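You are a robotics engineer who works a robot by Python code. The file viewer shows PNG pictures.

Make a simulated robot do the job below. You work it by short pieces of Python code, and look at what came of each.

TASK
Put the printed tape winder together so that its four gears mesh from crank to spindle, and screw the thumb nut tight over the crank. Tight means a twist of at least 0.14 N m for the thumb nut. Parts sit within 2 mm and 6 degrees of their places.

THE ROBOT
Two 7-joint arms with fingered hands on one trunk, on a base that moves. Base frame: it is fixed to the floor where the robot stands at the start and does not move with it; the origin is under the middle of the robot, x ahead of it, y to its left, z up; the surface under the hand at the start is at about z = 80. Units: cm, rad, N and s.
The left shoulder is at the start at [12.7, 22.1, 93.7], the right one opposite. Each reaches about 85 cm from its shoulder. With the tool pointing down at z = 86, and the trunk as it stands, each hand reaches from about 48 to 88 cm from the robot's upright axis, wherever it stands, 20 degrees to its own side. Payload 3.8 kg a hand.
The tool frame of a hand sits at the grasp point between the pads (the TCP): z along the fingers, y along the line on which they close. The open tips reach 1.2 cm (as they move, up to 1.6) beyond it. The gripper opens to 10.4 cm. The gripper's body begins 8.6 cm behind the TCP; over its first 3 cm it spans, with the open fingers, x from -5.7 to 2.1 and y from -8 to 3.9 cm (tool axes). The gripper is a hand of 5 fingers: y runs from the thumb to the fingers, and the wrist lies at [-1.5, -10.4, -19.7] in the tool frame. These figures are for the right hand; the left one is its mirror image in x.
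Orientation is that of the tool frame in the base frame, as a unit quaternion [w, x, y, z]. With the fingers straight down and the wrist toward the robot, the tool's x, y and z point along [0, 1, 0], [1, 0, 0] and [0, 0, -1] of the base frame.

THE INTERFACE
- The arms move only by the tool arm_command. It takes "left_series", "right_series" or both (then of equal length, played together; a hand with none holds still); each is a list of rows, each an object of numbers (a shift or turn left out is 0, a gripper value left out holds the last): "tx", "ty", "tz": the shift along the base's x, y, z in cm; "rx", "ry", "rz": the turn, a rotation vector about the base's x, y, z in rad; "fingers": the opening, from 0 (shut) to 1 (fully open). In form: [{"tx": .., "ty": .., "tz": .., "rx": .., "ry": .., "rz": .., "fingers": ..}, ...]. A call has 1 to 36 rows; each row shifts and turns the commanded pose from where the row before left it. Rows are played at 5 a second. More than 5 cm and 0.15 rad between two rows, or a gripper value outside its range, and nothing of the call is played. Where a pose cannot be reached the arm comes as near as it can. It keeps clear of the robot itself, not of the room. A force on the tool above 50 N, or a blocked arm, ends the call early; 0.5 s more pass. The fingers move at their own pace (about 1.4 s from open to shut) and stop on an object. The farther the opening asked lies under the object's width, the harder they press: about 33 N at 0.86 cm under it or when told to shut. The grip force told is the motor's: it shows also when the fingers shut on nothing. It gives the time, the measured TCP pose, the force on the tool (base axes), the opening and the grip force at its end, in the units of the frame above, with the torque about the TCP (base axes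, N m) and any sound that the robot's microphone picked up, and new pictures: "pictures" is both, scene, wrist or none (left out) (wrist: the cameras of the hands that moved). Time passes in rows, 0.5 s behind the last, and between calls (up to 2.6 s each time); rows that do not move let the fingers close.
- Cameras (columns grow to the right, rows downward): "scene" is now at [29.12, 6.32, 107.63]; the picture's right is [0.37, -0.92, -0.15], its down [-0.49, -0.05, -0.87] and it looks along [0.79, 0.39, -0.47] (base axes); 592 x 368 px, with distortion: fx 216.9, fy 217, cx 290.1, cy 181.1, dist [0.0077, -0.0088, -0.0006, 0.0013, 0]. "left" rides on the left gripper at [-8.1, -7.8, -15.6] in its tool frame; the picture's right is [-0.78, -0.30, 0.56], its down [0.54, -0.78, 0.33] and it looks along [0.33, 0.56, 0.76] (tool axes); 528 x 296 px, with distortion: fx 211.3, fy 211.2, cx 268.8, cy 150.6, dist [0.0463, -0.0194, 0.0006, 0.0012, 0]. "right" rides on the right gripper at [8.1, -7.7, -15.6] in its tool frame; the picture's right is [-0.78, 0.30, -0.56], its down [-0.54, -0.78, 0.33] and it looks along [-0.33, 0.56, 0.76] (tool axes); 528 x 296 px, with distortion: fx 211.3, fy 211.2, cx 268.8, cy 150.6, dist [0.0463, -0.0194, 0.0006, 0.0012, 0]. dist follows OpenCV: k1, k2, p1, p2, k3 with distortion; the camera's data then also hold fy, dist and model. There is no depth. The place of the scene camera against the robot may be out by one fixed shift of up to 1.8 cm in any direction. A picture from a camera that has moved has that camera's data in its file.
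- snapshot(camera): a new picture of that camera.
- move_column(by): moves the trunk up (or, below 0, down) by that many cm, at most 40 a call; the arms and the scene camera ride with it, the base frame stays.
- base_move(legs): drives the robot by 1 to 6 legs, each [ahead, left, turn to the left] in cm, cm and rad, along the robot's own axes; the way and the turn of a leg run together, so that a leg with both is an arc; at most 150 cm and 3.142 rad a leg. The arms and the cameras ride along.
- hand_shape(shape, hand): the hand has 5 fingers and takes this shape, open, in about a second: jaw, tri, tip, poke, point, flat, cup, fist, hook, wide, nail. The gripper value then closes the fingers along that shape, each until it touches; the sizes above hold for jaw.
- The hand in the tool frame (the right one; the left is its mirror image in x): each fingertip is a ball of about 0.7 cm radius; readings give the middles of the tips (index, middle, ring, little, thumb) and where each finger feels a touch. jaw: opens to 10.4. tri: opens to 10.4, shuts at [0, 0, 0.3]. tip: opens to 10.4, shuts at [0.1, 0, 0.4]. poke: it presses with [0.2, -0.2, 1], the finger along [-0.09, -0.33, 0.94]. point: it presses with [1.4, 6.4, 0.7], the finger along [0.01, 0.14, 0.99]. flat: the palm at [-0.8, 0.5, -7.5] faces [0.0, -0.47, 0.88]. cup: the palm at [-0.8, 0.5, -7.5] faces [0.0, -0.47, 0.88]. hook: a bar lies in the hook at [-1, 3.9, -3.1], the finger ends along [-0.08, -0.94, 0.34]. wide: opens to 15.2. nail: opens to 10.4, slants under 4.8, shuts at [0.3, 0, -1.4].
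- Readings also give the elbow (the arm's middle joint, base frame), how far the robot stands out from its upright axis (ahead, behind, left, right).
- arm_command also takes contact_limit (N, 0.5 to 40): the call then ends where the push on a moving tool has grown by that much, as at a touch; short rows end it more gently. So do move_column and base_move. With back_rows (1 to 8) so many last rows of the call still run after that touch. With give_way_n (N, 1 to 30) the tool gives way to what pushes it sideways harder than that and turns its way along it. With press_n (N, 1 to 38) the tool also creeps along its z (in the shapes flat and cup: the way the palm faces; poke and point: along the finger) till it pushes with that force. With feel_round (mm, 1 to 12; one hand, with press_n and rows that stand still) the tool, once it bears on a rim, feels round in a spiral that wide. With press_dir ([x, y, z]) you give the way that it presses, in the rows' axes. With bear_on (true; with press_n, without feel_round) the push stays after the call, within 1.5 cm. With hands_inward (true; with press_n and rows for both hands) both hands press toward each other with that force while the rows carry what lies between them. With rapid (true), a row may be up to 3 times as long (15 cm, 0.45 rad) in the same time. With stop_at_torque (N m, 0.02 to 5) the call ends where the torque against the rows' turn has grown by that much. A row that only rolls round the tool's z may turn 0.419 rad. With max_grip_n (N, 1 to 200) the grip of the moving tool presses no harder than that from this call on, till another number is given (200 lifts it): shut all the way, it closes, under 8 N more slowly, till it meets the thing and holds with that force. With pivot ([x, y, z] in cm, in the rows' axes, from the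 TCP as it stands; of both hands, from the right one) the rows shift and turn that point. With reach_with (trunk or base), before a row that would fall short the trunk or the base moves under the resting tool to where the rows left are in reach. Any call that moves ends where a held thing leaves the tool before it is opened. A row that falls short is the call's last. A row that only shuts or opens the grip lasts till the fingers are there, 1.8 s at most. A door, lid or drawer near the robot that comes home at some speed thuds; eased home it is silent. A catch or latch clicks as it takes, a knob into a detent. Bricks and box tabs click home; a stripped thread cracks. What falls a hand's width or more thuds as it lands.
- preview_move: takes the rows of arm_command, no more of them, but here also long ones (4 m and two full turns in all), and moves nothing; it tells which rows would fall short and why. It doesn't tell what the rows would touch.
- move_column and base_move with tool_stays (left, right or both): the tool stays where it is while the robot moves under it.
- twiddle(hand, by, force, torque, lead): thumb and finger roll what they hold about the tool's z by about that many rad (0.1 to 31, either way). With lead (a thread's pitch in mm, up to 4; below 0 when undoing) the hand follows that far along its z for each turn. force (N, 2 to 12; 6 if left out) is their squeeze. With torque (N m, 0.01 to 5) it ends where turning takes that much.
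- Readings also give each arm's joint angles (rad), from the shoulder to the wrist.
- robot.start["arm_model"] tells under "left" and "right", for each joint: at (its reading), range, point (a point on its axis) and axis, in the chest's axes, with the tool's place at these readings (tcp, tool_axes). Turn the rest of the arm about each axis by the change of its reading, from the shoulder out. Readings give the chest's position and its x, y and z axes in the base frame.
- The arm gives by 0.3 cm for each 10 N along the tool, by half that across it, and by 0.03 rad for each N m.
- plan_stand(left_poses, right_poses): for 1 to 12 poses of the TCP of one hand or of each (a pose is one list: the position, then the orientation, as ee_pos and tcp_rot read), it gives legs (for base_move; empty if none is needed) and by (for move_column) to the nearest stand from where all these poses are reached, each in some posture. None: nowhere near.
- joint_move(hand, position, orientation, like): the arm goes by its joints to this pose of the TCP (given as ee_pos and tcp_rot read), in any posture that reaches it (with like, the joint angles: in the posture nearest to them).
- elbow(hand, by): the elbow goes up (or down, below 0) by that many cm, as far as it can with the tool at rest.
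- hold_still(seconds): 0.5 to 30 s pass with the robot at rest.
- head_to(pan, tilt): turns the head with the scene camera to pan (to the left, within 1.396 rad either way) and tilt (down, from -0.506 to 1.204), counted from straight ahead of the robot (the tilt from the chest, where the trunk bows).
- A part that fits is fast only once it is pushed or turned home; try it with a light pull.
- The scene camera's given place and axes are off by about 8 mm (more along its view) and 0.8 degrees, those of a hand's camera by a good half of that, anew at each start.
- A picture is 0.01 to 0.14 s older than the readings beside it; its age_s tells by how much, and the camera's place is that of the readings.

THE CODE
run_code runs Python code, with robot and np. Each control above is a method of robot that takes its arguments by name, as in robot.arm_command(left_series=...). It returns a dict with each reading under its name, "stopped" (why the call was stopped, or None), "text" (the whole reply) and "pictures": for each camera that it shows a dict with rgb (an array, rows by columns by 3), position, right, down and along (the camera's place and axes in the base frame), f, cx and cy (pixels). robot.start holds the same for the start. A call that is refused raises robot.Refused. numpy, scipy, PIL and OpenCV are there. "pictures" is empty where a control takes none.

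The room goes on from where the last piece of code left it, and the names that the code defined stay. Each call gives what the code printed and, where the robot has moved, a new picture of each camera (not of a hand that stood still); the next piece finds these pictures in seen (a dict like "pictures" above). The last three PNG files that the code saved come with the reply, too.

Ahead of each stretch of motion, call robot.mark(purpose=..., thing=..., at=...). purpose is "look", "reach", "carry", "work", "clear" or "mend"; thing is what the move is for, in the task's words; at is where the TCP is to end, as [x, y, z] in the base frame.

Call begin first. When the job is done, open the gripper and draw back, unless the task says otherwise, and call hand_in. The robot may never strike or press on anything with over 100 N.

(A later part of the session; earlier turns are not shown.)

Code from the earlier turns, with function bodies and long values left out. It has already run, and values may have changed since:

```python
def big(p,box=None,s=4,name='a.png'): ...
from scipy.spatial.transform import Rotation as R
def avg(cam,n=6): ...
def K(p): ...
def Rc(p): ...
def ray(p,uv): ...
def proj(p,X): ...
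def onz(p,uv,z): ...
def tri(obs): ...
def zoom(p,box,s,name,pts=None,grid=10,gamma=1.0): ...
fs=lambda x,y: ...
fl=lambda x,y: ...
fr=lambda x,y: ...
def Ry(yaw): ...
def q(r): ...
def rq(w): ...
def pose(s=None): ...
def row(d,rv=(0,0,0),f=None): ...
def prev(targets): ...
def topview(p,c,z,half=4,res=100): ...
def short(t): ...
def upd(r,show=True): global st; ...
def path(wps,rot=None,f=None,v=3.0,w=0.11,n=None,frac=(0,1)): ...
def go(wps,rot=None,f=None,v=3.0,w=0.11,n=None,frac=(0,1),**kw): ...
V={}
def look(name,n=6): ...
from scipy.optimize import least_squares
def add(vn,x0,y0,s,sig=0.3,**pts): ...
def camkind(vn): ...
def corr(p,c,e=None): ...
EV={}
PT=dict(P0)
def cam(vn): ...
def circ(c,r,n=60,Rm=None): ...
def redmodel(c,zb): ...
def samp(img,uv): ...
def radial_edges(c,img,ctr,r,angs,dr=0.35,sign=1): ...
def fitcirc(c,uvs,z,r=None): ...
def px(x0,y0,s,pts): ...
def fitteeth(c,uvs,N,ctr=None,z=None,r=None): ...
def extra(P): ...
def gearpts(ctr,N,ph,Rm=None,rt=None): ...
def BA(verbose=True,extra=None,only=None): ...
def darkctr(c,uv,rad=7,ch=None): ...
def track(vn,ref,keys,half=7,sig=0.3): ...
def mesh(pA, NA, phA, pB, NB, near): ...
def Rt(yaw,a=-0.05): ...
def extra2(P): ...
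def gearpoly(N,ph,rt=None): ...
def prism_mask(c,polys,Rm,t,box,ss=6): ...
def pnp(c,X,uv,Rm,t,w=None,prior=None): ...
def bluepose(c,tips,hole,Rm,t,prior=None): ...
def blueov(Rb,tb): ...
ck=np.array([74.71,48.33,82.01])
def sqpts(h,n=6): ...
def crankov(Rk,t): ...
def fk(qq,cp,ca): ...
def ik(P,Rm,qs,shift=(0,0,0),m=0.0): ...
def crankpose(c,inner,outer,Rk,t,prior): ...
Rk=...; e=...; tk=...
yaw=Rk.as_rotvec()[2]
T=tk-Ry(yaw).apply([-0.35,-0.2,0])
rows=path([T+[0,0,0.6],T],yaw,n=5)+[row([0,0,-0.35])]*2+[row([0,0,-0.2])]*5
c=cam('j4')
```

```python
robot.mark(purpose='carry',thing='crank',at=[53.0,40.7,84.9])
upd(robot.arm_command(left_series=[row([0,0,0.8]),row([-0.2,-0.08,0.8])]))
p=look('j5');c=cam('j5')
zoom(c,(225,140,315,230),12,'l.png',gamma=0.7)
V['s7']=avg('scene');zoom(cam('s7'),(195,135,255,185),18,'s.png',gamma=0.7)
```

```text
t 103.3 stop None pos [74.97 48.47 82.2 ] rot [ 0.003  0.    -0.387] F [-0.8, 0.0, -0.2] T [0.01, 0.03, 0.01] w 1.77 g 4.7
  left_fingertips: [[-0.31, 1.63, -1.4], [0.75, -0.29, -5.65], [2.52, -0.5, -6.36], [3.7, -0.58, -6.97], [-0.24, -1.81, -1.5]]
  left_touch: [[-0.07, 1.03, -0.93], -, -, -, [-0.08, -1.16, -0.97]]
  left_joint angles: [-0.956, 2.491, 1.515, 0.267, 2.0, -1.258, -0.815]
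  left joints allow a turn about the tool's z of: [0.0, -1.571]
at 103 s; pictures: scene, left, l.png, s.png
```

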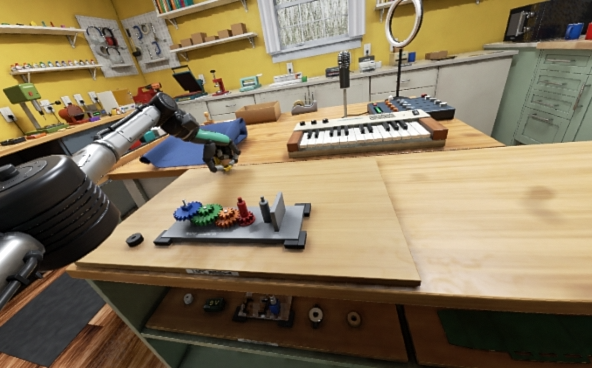

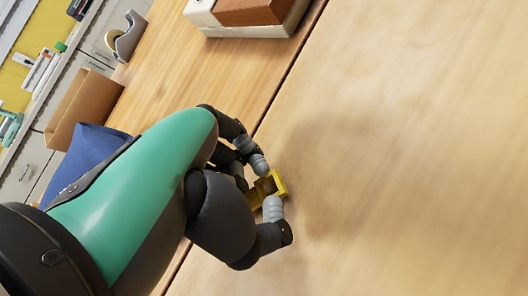

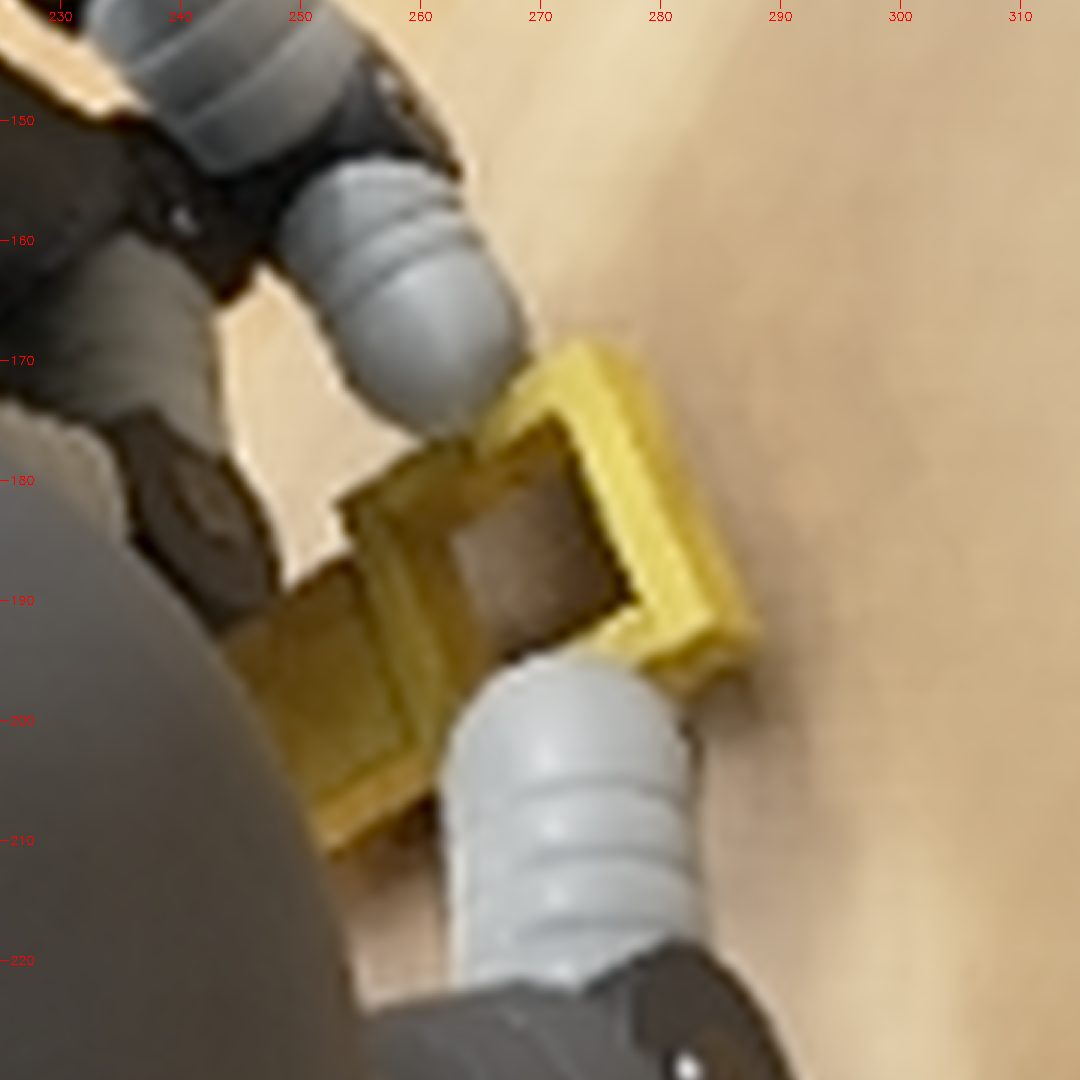

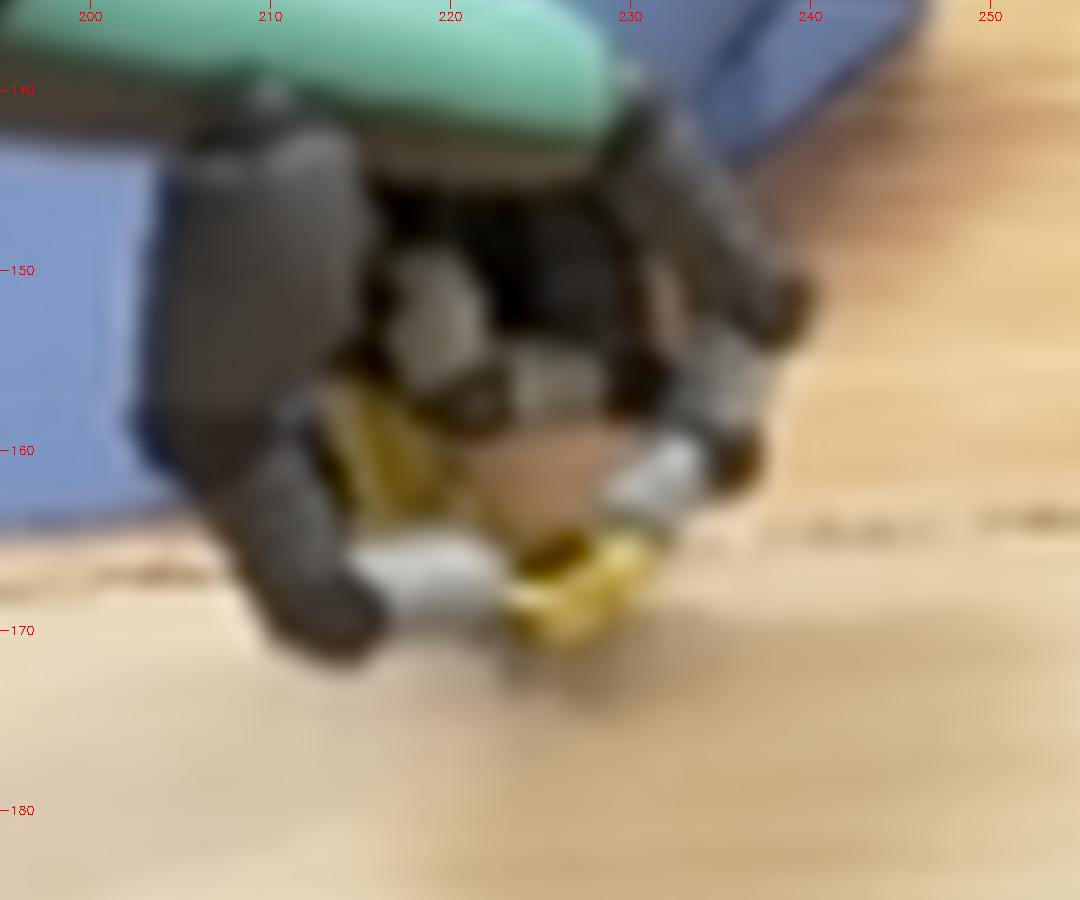

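```python
BA(extra=extra2,only=['i5','p1','p2','nut'])
c=cam('i5')
bw=fitteeth(c,px(245,140,10,[(783,603),(785,702),(750,808),(690,885),(610,938),(527,955),(745,502),(700,425),(628,385),(552,357),(478,358),(408,388),(345,437),(296,508),(262,590)]),20,np.r_[PT['p1'][:2],85.4]);print(bw)
c=cam('j5');t0=c['tcp']+c['rot'].apply([0,0,-1.3])
Rk,tk,e,sd=crankpose(c,px(225,140,12,[(555,410),(642,606),(390,520)]),px(225,140,12,[(577,337),(718,628),(337,503)]),R.from_rotvec([0,0,-0.381]),t0,np.array([0,0,4,4,4,0]))
hold=c['rot'].inv().apply(tk-c['tcp']);print(Rk.as_rotvec(),tk,e,sd,hold)
yaw=bw[0][4]-(Rk.as_rotvec()[2]+0.387)
T=PT['p1']-Ry(yaw).apply(hold);T[2]=87.5;print(yaw,T)
rows=path([[73,47.6,84],[64,44.5,87.6],[56,41.7,88.7],T+[0.3,0.1,0.8],T],yaw,v=1.9,frac=(0.1,0.9))
pv=short(robot.preview_move(left_series=rows)['text']);print(len(rows),pv)
if pv.startswith('every'):
    upd(robot.arm_command(left_series=rows))
    p=look('k1');c=cam('k1')
    zoom(c,(235,145,335,235),12,'l.png',proj(c,np.vstack([circ(PT['p1'],0.3,12),circ(PT['p2'],0.3,12)])),gamma=0.7)
```

```text
cost 79.6 329 L [-0.2452  0.2378  0.8441 -0.001   0.0045 -0.003 ]
i5 [ 0.0032 -0.1341  0.0121  0.0005 -0.0001 -0.0011]
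nut [46.11 49.7  82.47] maxerr 0.9
p1 [52.82 40.66 87.49] maxerr 0.5
p2 [53.58 36.95 85.6 ] maxerr 0.4
(array([52.81945878, 40.65603461, 85.34584791,  2.7088084 ,  0.07888559]), np.float64(0.44294685188153116))
[-0.02942724 -0.08167308 -0.35649131] [74.67881865 48.49377133 83.46555462] 0.3028037640318269 [0.06893481 0.03027174 0.0967658  0.03775459 0.02729186 0.01216641] [-0.08437696 -0.27930475 -1.26564194]
0.04837689964032013 [53.09441103 40.75378072 87.5       ]
19 every row is in reach
t 107.3 stop None pos [52.98 40.8  87.46] rot [-0.006  0.006  0.052] F [-0.7, 0.9, 0.5] T [0.01, -0.01, 0.03] w 1.77 g 4.8
  left_fingertips: [[-0.31, 1.63, -1.4], [0.75, -0.29, -5.65], [2.52, -0.5, -6.36], [3.7, -0.58, -6.97], [-0.24, -1.81, -1.5]]
  left_touch: [[0.03, 1.12, -1.03], -, -, -, [-0.14, -1.15, -1.01]]
  left_joint angles: [-0.496, 1.557, 1.379, 2.014, 1.454, -1.417, 0.478]
  left joints allow a turn about the tool's z of: [2.094, -2.793]
at 107 s; pictures: scene, left, l.png
```

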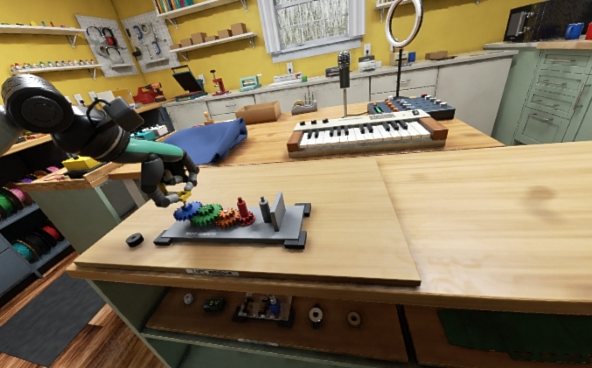

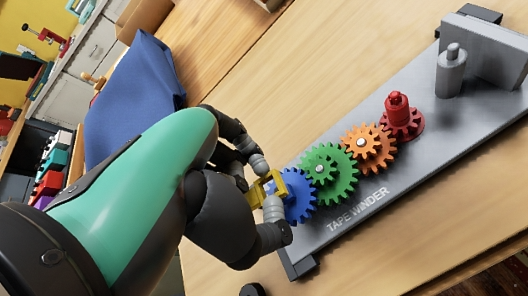

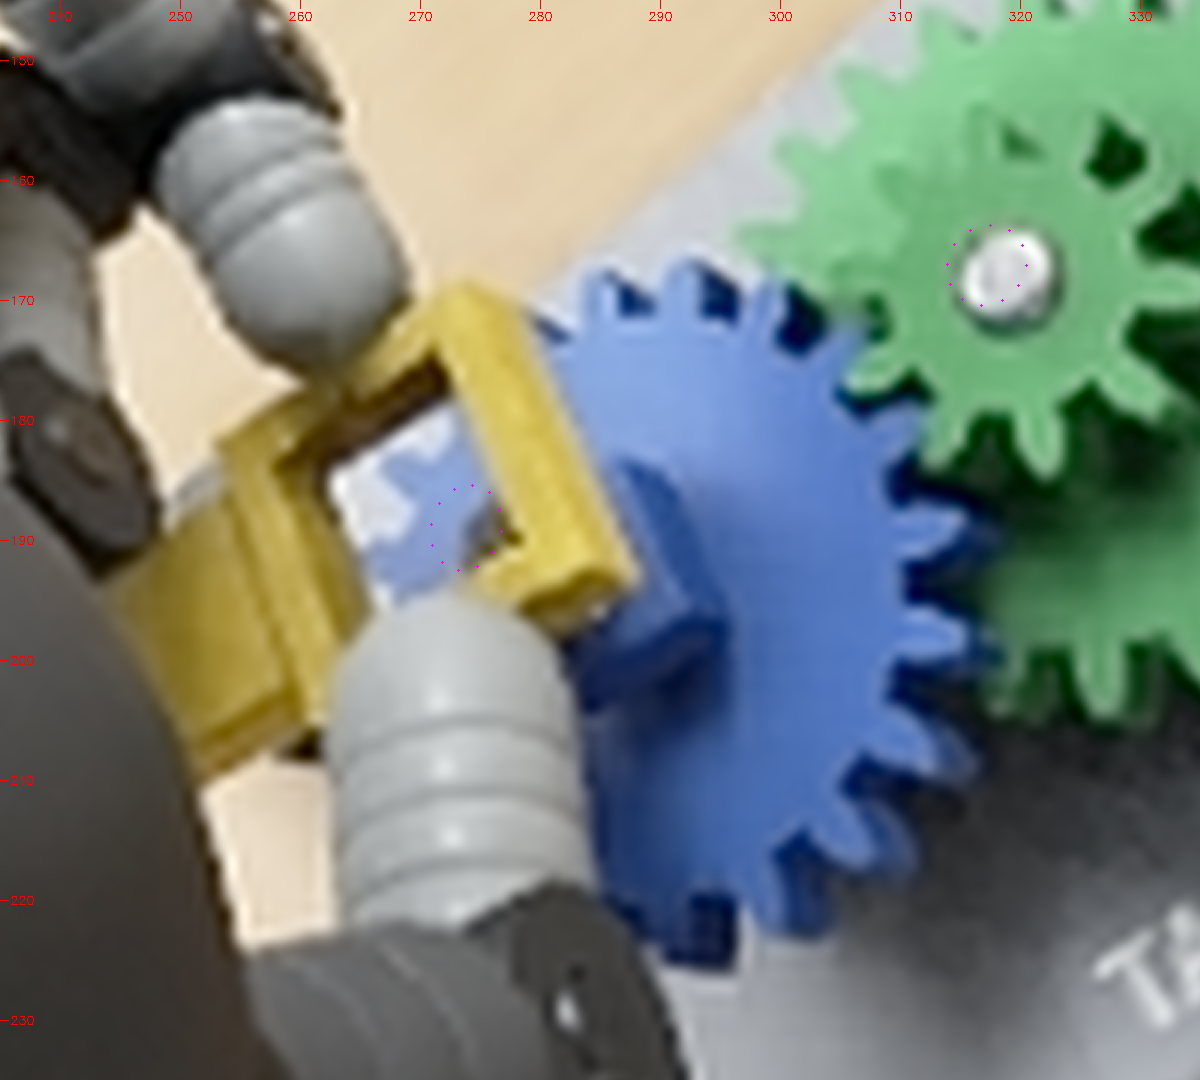

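```python
track('k1','i2',['cFL','p2','p3','red4','roller'],half=4)
add('k1',235,145,12,p2=(1006,276))
BA(extra=extra2,only=['k1','p1','p2'])
zoom(cam('k1'),(240,163,295,215),20,'l.png',gamma=0.6)
zoom(cam('j3'),(240,163,295,215),20,'r.png',gamma=0.55)
V['s8']=avg('scene');zoom(cam('s8'),(150,170,215,225),18,'s.png',gamma=0.7)
```

```text
cFL [1.55 0.71] 0.986
p2 [1.75 0.99] 0.964
p3 [1.85 1.04] 0.984
red4 [1.72 1.19] 0.975
roller [1.61 1.09] 0.99
cost 83.1 341 L [-0.251   0.2366  0.8471 -0.0008  0.0043 -0.0027]
k1 [ 0.0843  0.0605  0.1135  0.0005 -0.0004 -0.0007]
p1 [52.81 40.65 87.48] maxerr 0.6
p2 [53.57 36.95 85.58] maxerr 0.5
at 107 s; pictures: l.png, r.png, s.png
```

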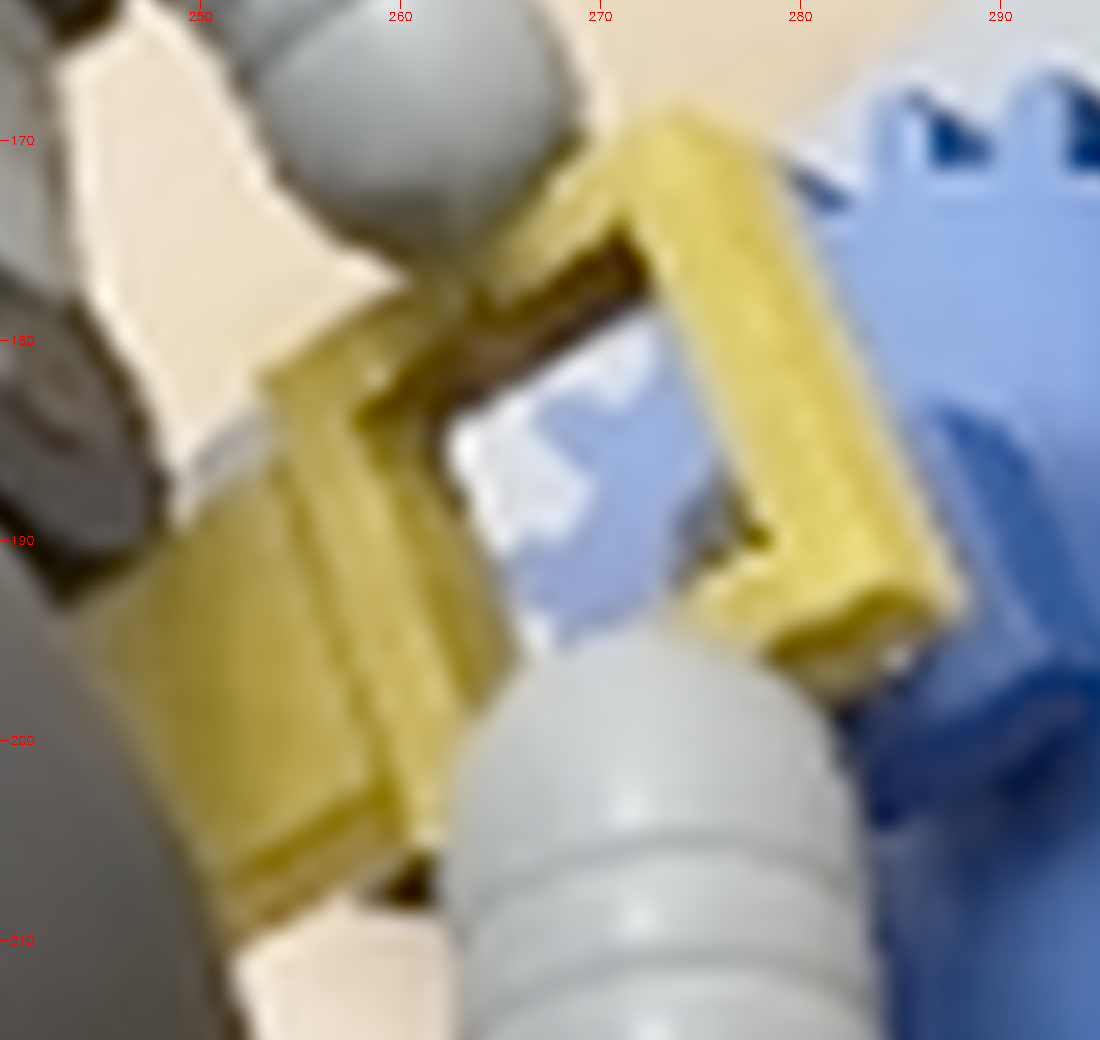

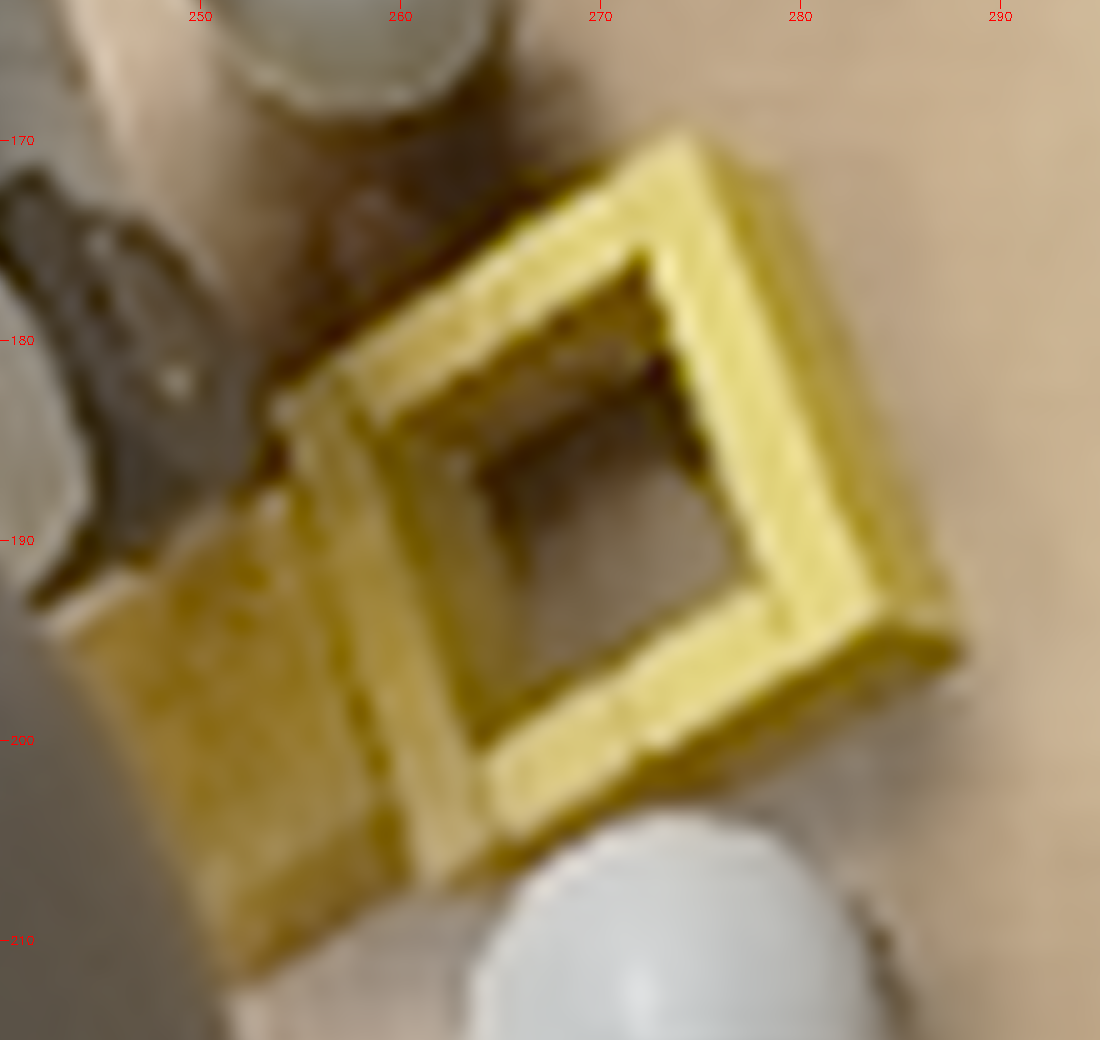

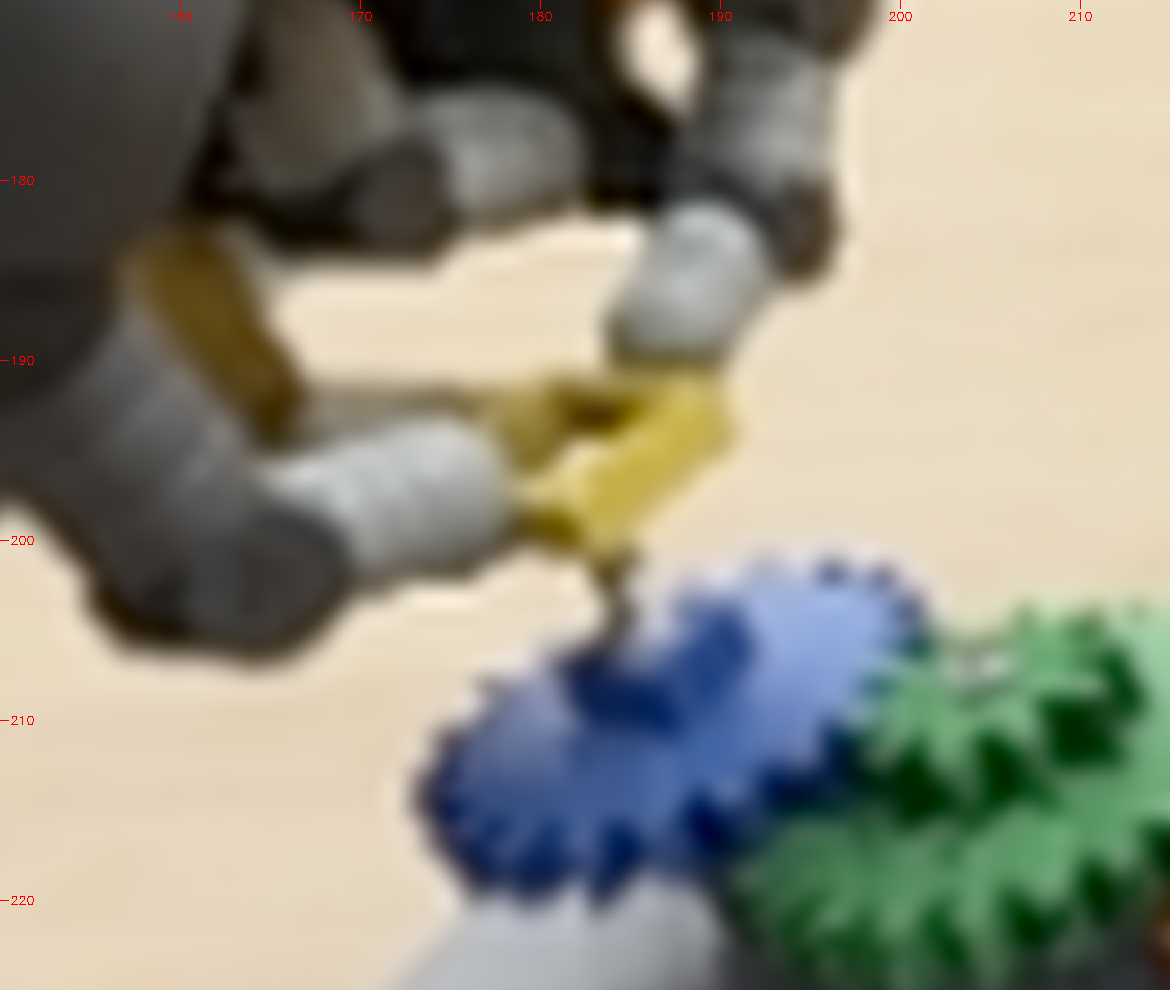

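```python
def CK(o,i,t): return dict(A=(o,-o,0),B=(-o,-o,0),C=(-o,o,0),D=(o,o,0),a=(i,-i,0),b=(-i,-i,0),c=(-i,i,0),d=(i,i,0),Bb=(-o,-o,-t),Ab=(o,-o,-t),db=(i,i,-t))
o3=dict(A=(683,128),B=(888,612),C=(428,897),D=(268,410),a=(645,243),b=(767,580),c=(478,752),d=(380,425),Bb=(968,655),Ab=(780,172),db=(470,465))
c=cam('j3')
def f(x):
    m=CK(*x[3:6]);return (proj(c,R.from_rotvec([0,0,x[2]]).apply([m[k] for k in o3])+[x[0],x[1],82.1])-px(240,163,20,o3.values())).ravel()
so=least_squares(f,[74.7,48.3,-0.38,1.15,0.72,0.75]);print(so.x,np.std(so.fun),c['rot'].inv().apply(np.r_[so.x[:2],82.1]-c['tcp']));MK=CK(*so.x[3:6]);th=so.x[5]
o1=dict(A=(668,102),B=(885,587),C=(415,858),D=(255,385),a=(625,212),b=(778,545),d=(352,415),Bb=(972,605),db=(443,430))
c=cam('k1');t0=c['tcp']+EV['k1'][:3]+c['rot'].apply([-0.1,-0.2,-1.28])
Rk,tk,e,sd=pnp(c,np.array([MK[k] for k in o1]),px(240,163,20,o1.values()),R.from_rotvec([0,0,0.06]),t0,prior=np.array([0,0,5,0,0,0]))
print(Rk.as_rotvec(),tk,e,sd);bot=tk+Rk.apply([0,0,-th]);print(bot,PT['p1']-bot, 'tcp',c['tcp'])
bw=fitteeth(c,px(235,145,12,[(965,520),(965,635),(930,760),(865,865),(915,408),(850,318),(770,278),(682,260),(598,268)]),20,np.r_[PT['p1'][:2],85.4]);print(bw)
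zoom(c,(240,163,295,215),20,'l.png',proj(c,crankov(Rk,tk)),gamma=0.6)
cs=cam('s8');X=np.vstack([crankov(Rk,tk),blueov(R.from_rotvec([0,0,0.08]),np.r_[PT['p1'][:2],86.17])]);zoom(cs,(150,170,215,225),18,'s.png',proj(cs,X),gamma=0.7)
```

```text
[74.59250677 48.39531646 -0.37076553  1.12914197  0.74013749  0.69615471] 0.28401989048344184 [-0.28286818 -0.24667164 -1.26140981]
[ 0.01946588 -0.04573285  0.08261738] [52.76983178 40.56381348 88.82314598] 0.3050001610810648 [0.03706358 0.04032287 0.07360667 0.02135711 0.02290827 0.01033454]
[52.80106026 40.57865789 88.1278505 ] [ 0.01161378  0.07275412 -0.64477989] tcp [52.98 40.8  87.46]
(array([52.81265073, 40.65143263, 85.37304344,  2.69374146,  0.08509052]), np.float64(0.4691421217722663))
at 107 s; pictures: l.png, s.png
```

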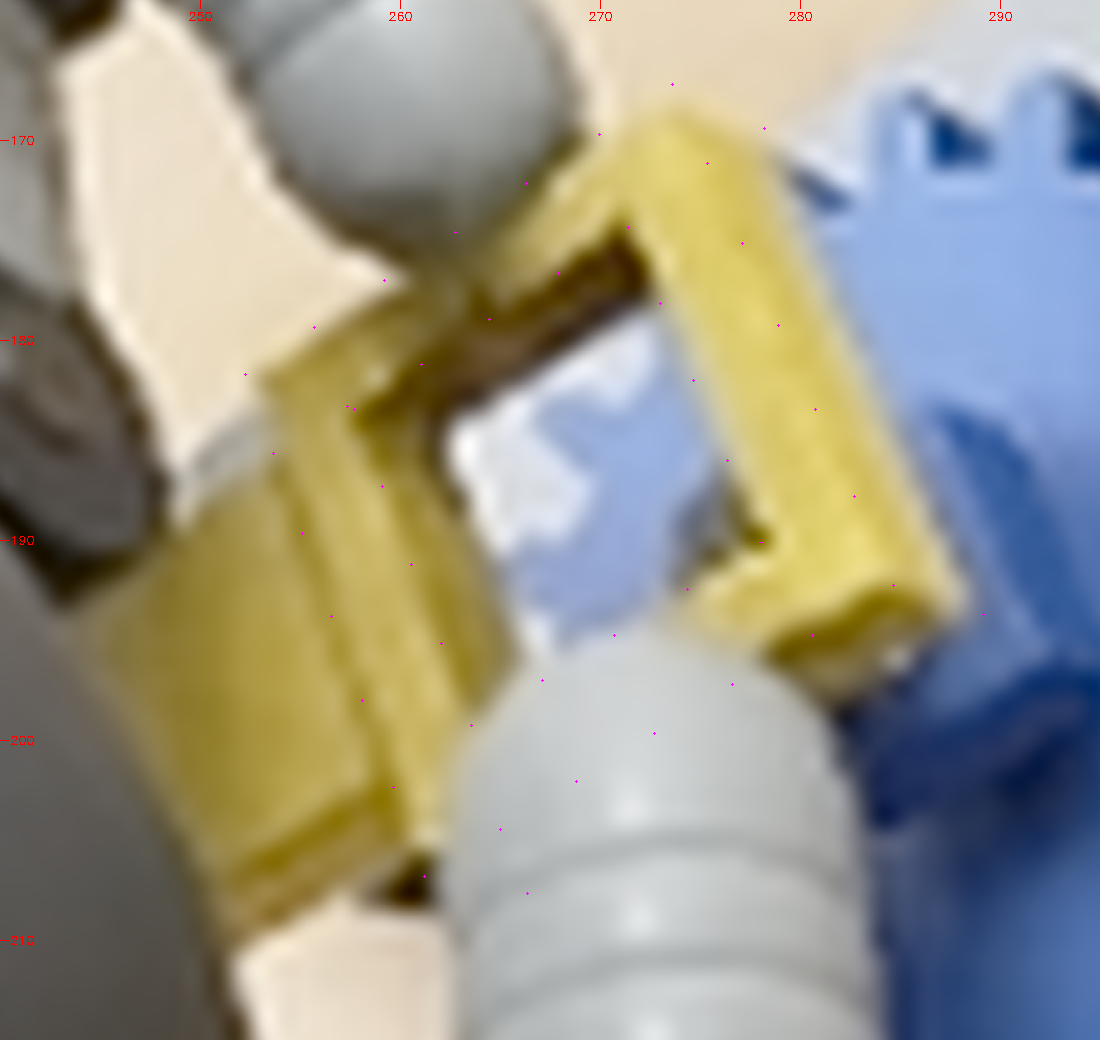

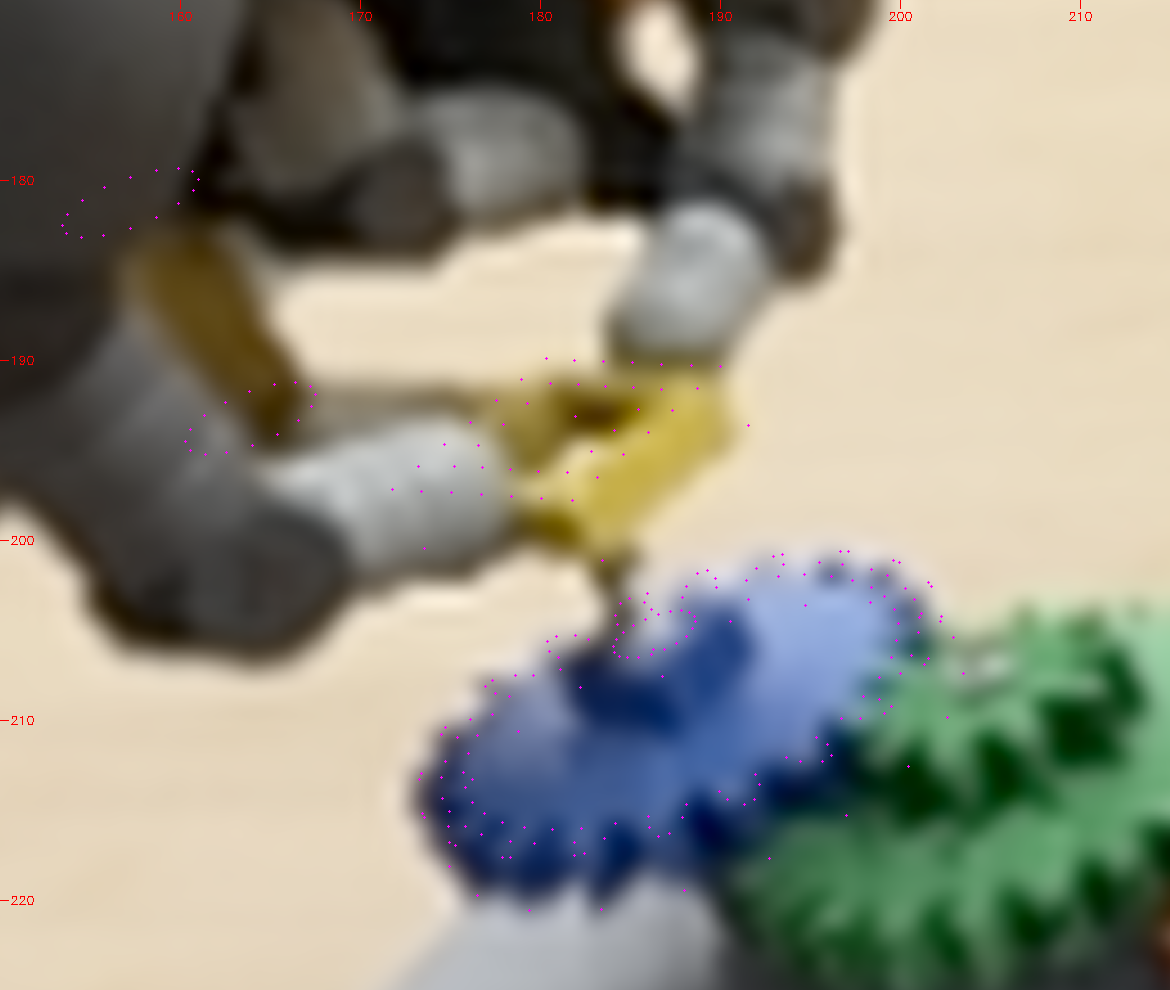

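```python
rows=[row([0.01,0.05,-0.25],[0,0.015,0]),row([0,0,-0.4],[0,0.01,0]),row([0,0,-0.45]),row([0,0,-0.4])]+[row([0,0,-0.2])]*8
print(sum(r['tz'] for r in rows))
upd(robot.arm_command(left_series=rows,contact_limit=2.5))
p=look('k2');c=cam('k2')
zoom(c,(235,145,335,235),12,'l.png',proj(c,np.vstack([circ(PT['p1'],0.3,12),circ(PT['p2'],0.3,12)])),gamma=0.7)
V['s9']=avg('scene');zoom(cam('s9'),(150,175,215,230),18,'s.png',gamma=0.7)
```

```text
-3.1
t 109.3 stop stopped in row 7 (left hand): the force on the tool changed by as much as was asked; the commanded pose now lies on the row's line, as far along as the tool got pos [52.95 40.91 85.82] rot [-0.003  0.028  0.054] F [-0.4, -0.2, 0.8] T [-0.02, 0.02, -0.02] w 1.78 g 5.2
  left_fingertips: [[-0.31, 1.63, -1.4], [0.75, -0.29, -5.65], [2.52, -0.5, -6.36], [3.7, -0.58, -6.97], [-0.24, -1.81, -1.5]]
  left_touch: [[0.01, 1.08, -1.01], -, -, -, [-0.11, -1.15, -0.94]]
  left_joint angles: [-0.508, 1.55, 1.347, 2.018, 1.442, -1.4, 0.475]
  left joints allow a turn about the tool's z of: [2.094, -2.793]
  stopped in row 7 (left hand): the force on the tool changed by as much as was asked; the commanded pose now lies on the row's line, as far along as the tool got
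at 109 s; pictures: scene, left, l.png, s.png
```

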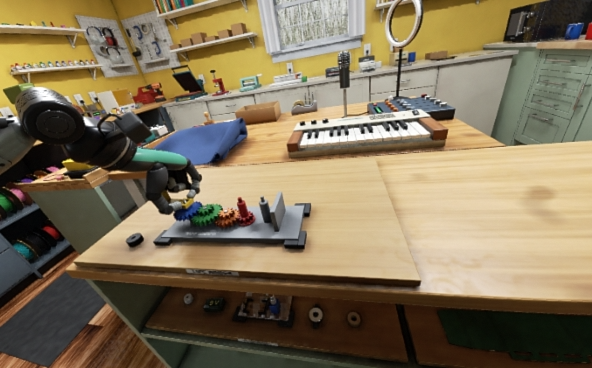

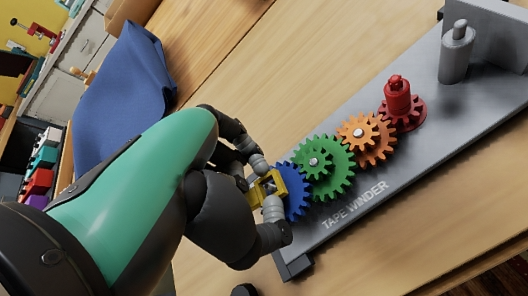

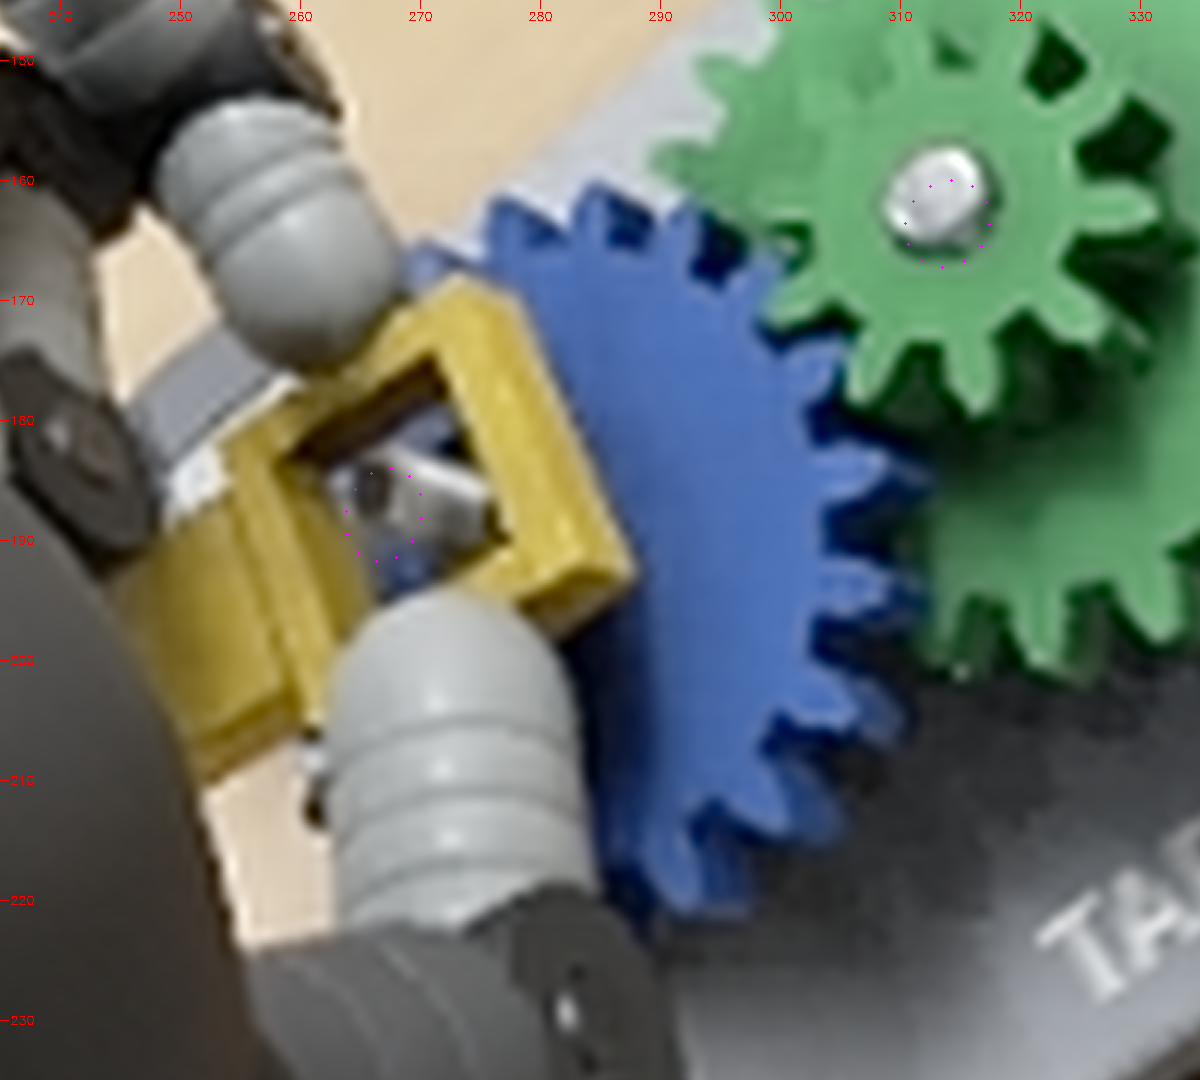

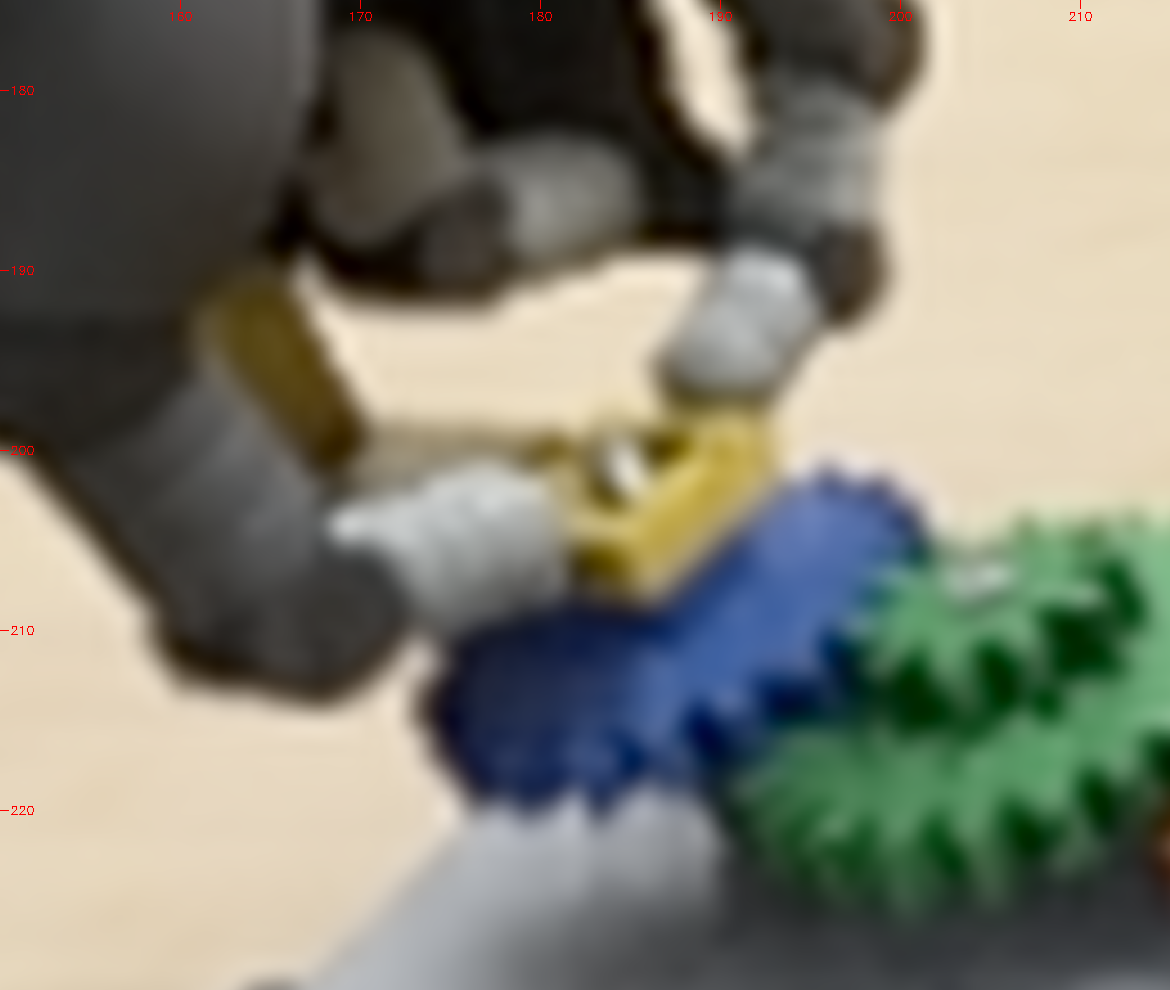

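```python
track('k2','k1',['cFL','p2','p3','red4','roller'],half=4)
add('k2',235,145,12,0.4,p1=(370,487))
BA(extra=extra2,only=['k1','k2','p1','p2'])
c=cam('k2');c1_=cam('k1')
Rel=R.from_matrix(Rc(c)).inv()*R.from_matrix(Rc(c1_));Rk2=Rel*Rk;tk2=c['position']+Rel.apply(tk-c1_['position'])
print(Rk2.as_rotvec(),tk2,PT['p1']-(tk2+Rk2.apply([0,0,-th])),tk2[2]-th)
bw=fitteeth(c,px(235,145,12,[(892,463),(893,580),(858,710),(785,832),(690,905),(835,345),(768,255),(682,203),(592,184),(500,198),(420,245)]),20,np.r_[PT['p1'][:2],85.4]);print(bw)
sq=np.c_[sqpts(0.69,5),np.zeros(20)]
zoom(c,(240,163,295,215),20,'l.png',proj(c,np.vstack([crankov(Rk2,tk2)[:44],circ(PT['p1'],0.22,16)])),gamma=0.6)
```

```text
cFL [-0.86 -2.68] 0.992
p2 [-0.91 -2.19] 0.971
p3 [-1.04 -2.  ] 0.984
red4 [-1.88 -2.17] 0.985
roller [-2.39 -2.35] 0.989
cost 86.8 353 L [-0.2432  0.2422  0.8473 -0.0012  0.0046 -0.003 ]
k1 [ 0.0944  0.0598  0.1137  0.0005 -0.0005 -0.0008]
k2 [-0.1865  0.0033 -0.0218  0.0007  0.0002  0.0001]
p1 [52.82 40.65 87.49] maxerr 0.6
p2 [53.58 36.94 85.59] maxerr 0.5
[ 0.02471362 -0.02347493  0.08244836] [52.82243474 40.74036774 87.16095852] [-0.01883236 -0.1036174   1.02908455] 86.46480380310524
(array([52.81918225, 40.65463236, 85.35714975,  2.68551564,  0.08962788]), np.float64(0.5017638617821758))
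at 109 s; pictures: l.png
```

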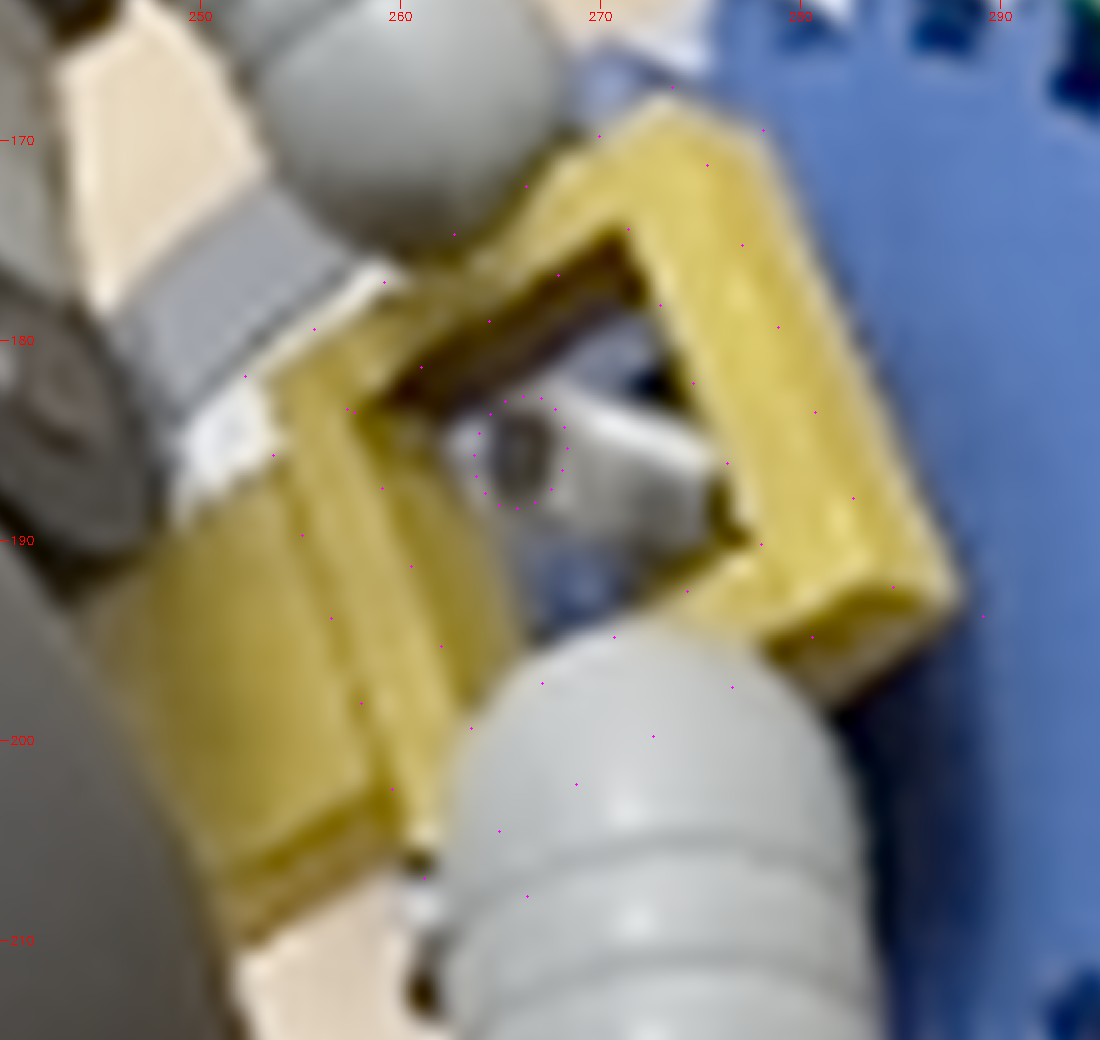

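```python
rows=[row([0,0,0])]+[row([-0.02,-0.04,0],[0,0,0.001])]*4+[row([0,0,0])]*6
upd(robot.arm_command(left_series=rows,press_n=2.5))
p=look('k3');c=cam('k3')
zoom(c,(235,145,335,235),12,'l.png',proj(c,np.vstack([circ(PT['p1'],0.3,12),circ(PT['p2'],0.3,12)])),gamma=0.7)
V['s10']=avg('scene');zoom(cam('s10'),(150,175,215,230),18,'s.png',gamma=0.7)
```

```text
t 111.6 stop None pos [52.78 40.78 85.79] rot [-0.003  0.025  0.061] F [0.3, -0.7, 2.0] T [-0.01, 0.03, -0.02] w 1.78 g 5.2
  left_mean force: [0.17, 0.27, 2.4]
  left_fingertips: [[-0.31, 1.63, -1.4], [0.75, -0.29, -5.65], [2.52, -0.5, -6.36], [3.7, -0.58, -6.97], [-0.24, -1.81, -1.5]]
  left_touch: [[0.0, 1.06, -1.0], -, -, -, [0.01, -1.22, -1.01]]
  left_joint angles: [-0.506, 1.548, 1.346, 2.026, 1.436, -1.401, 0.492]
  left joints allow a turn about the tool's z of: [2.094, -2.793]
at 112 s; pictures: scene, l.png, s.png
```

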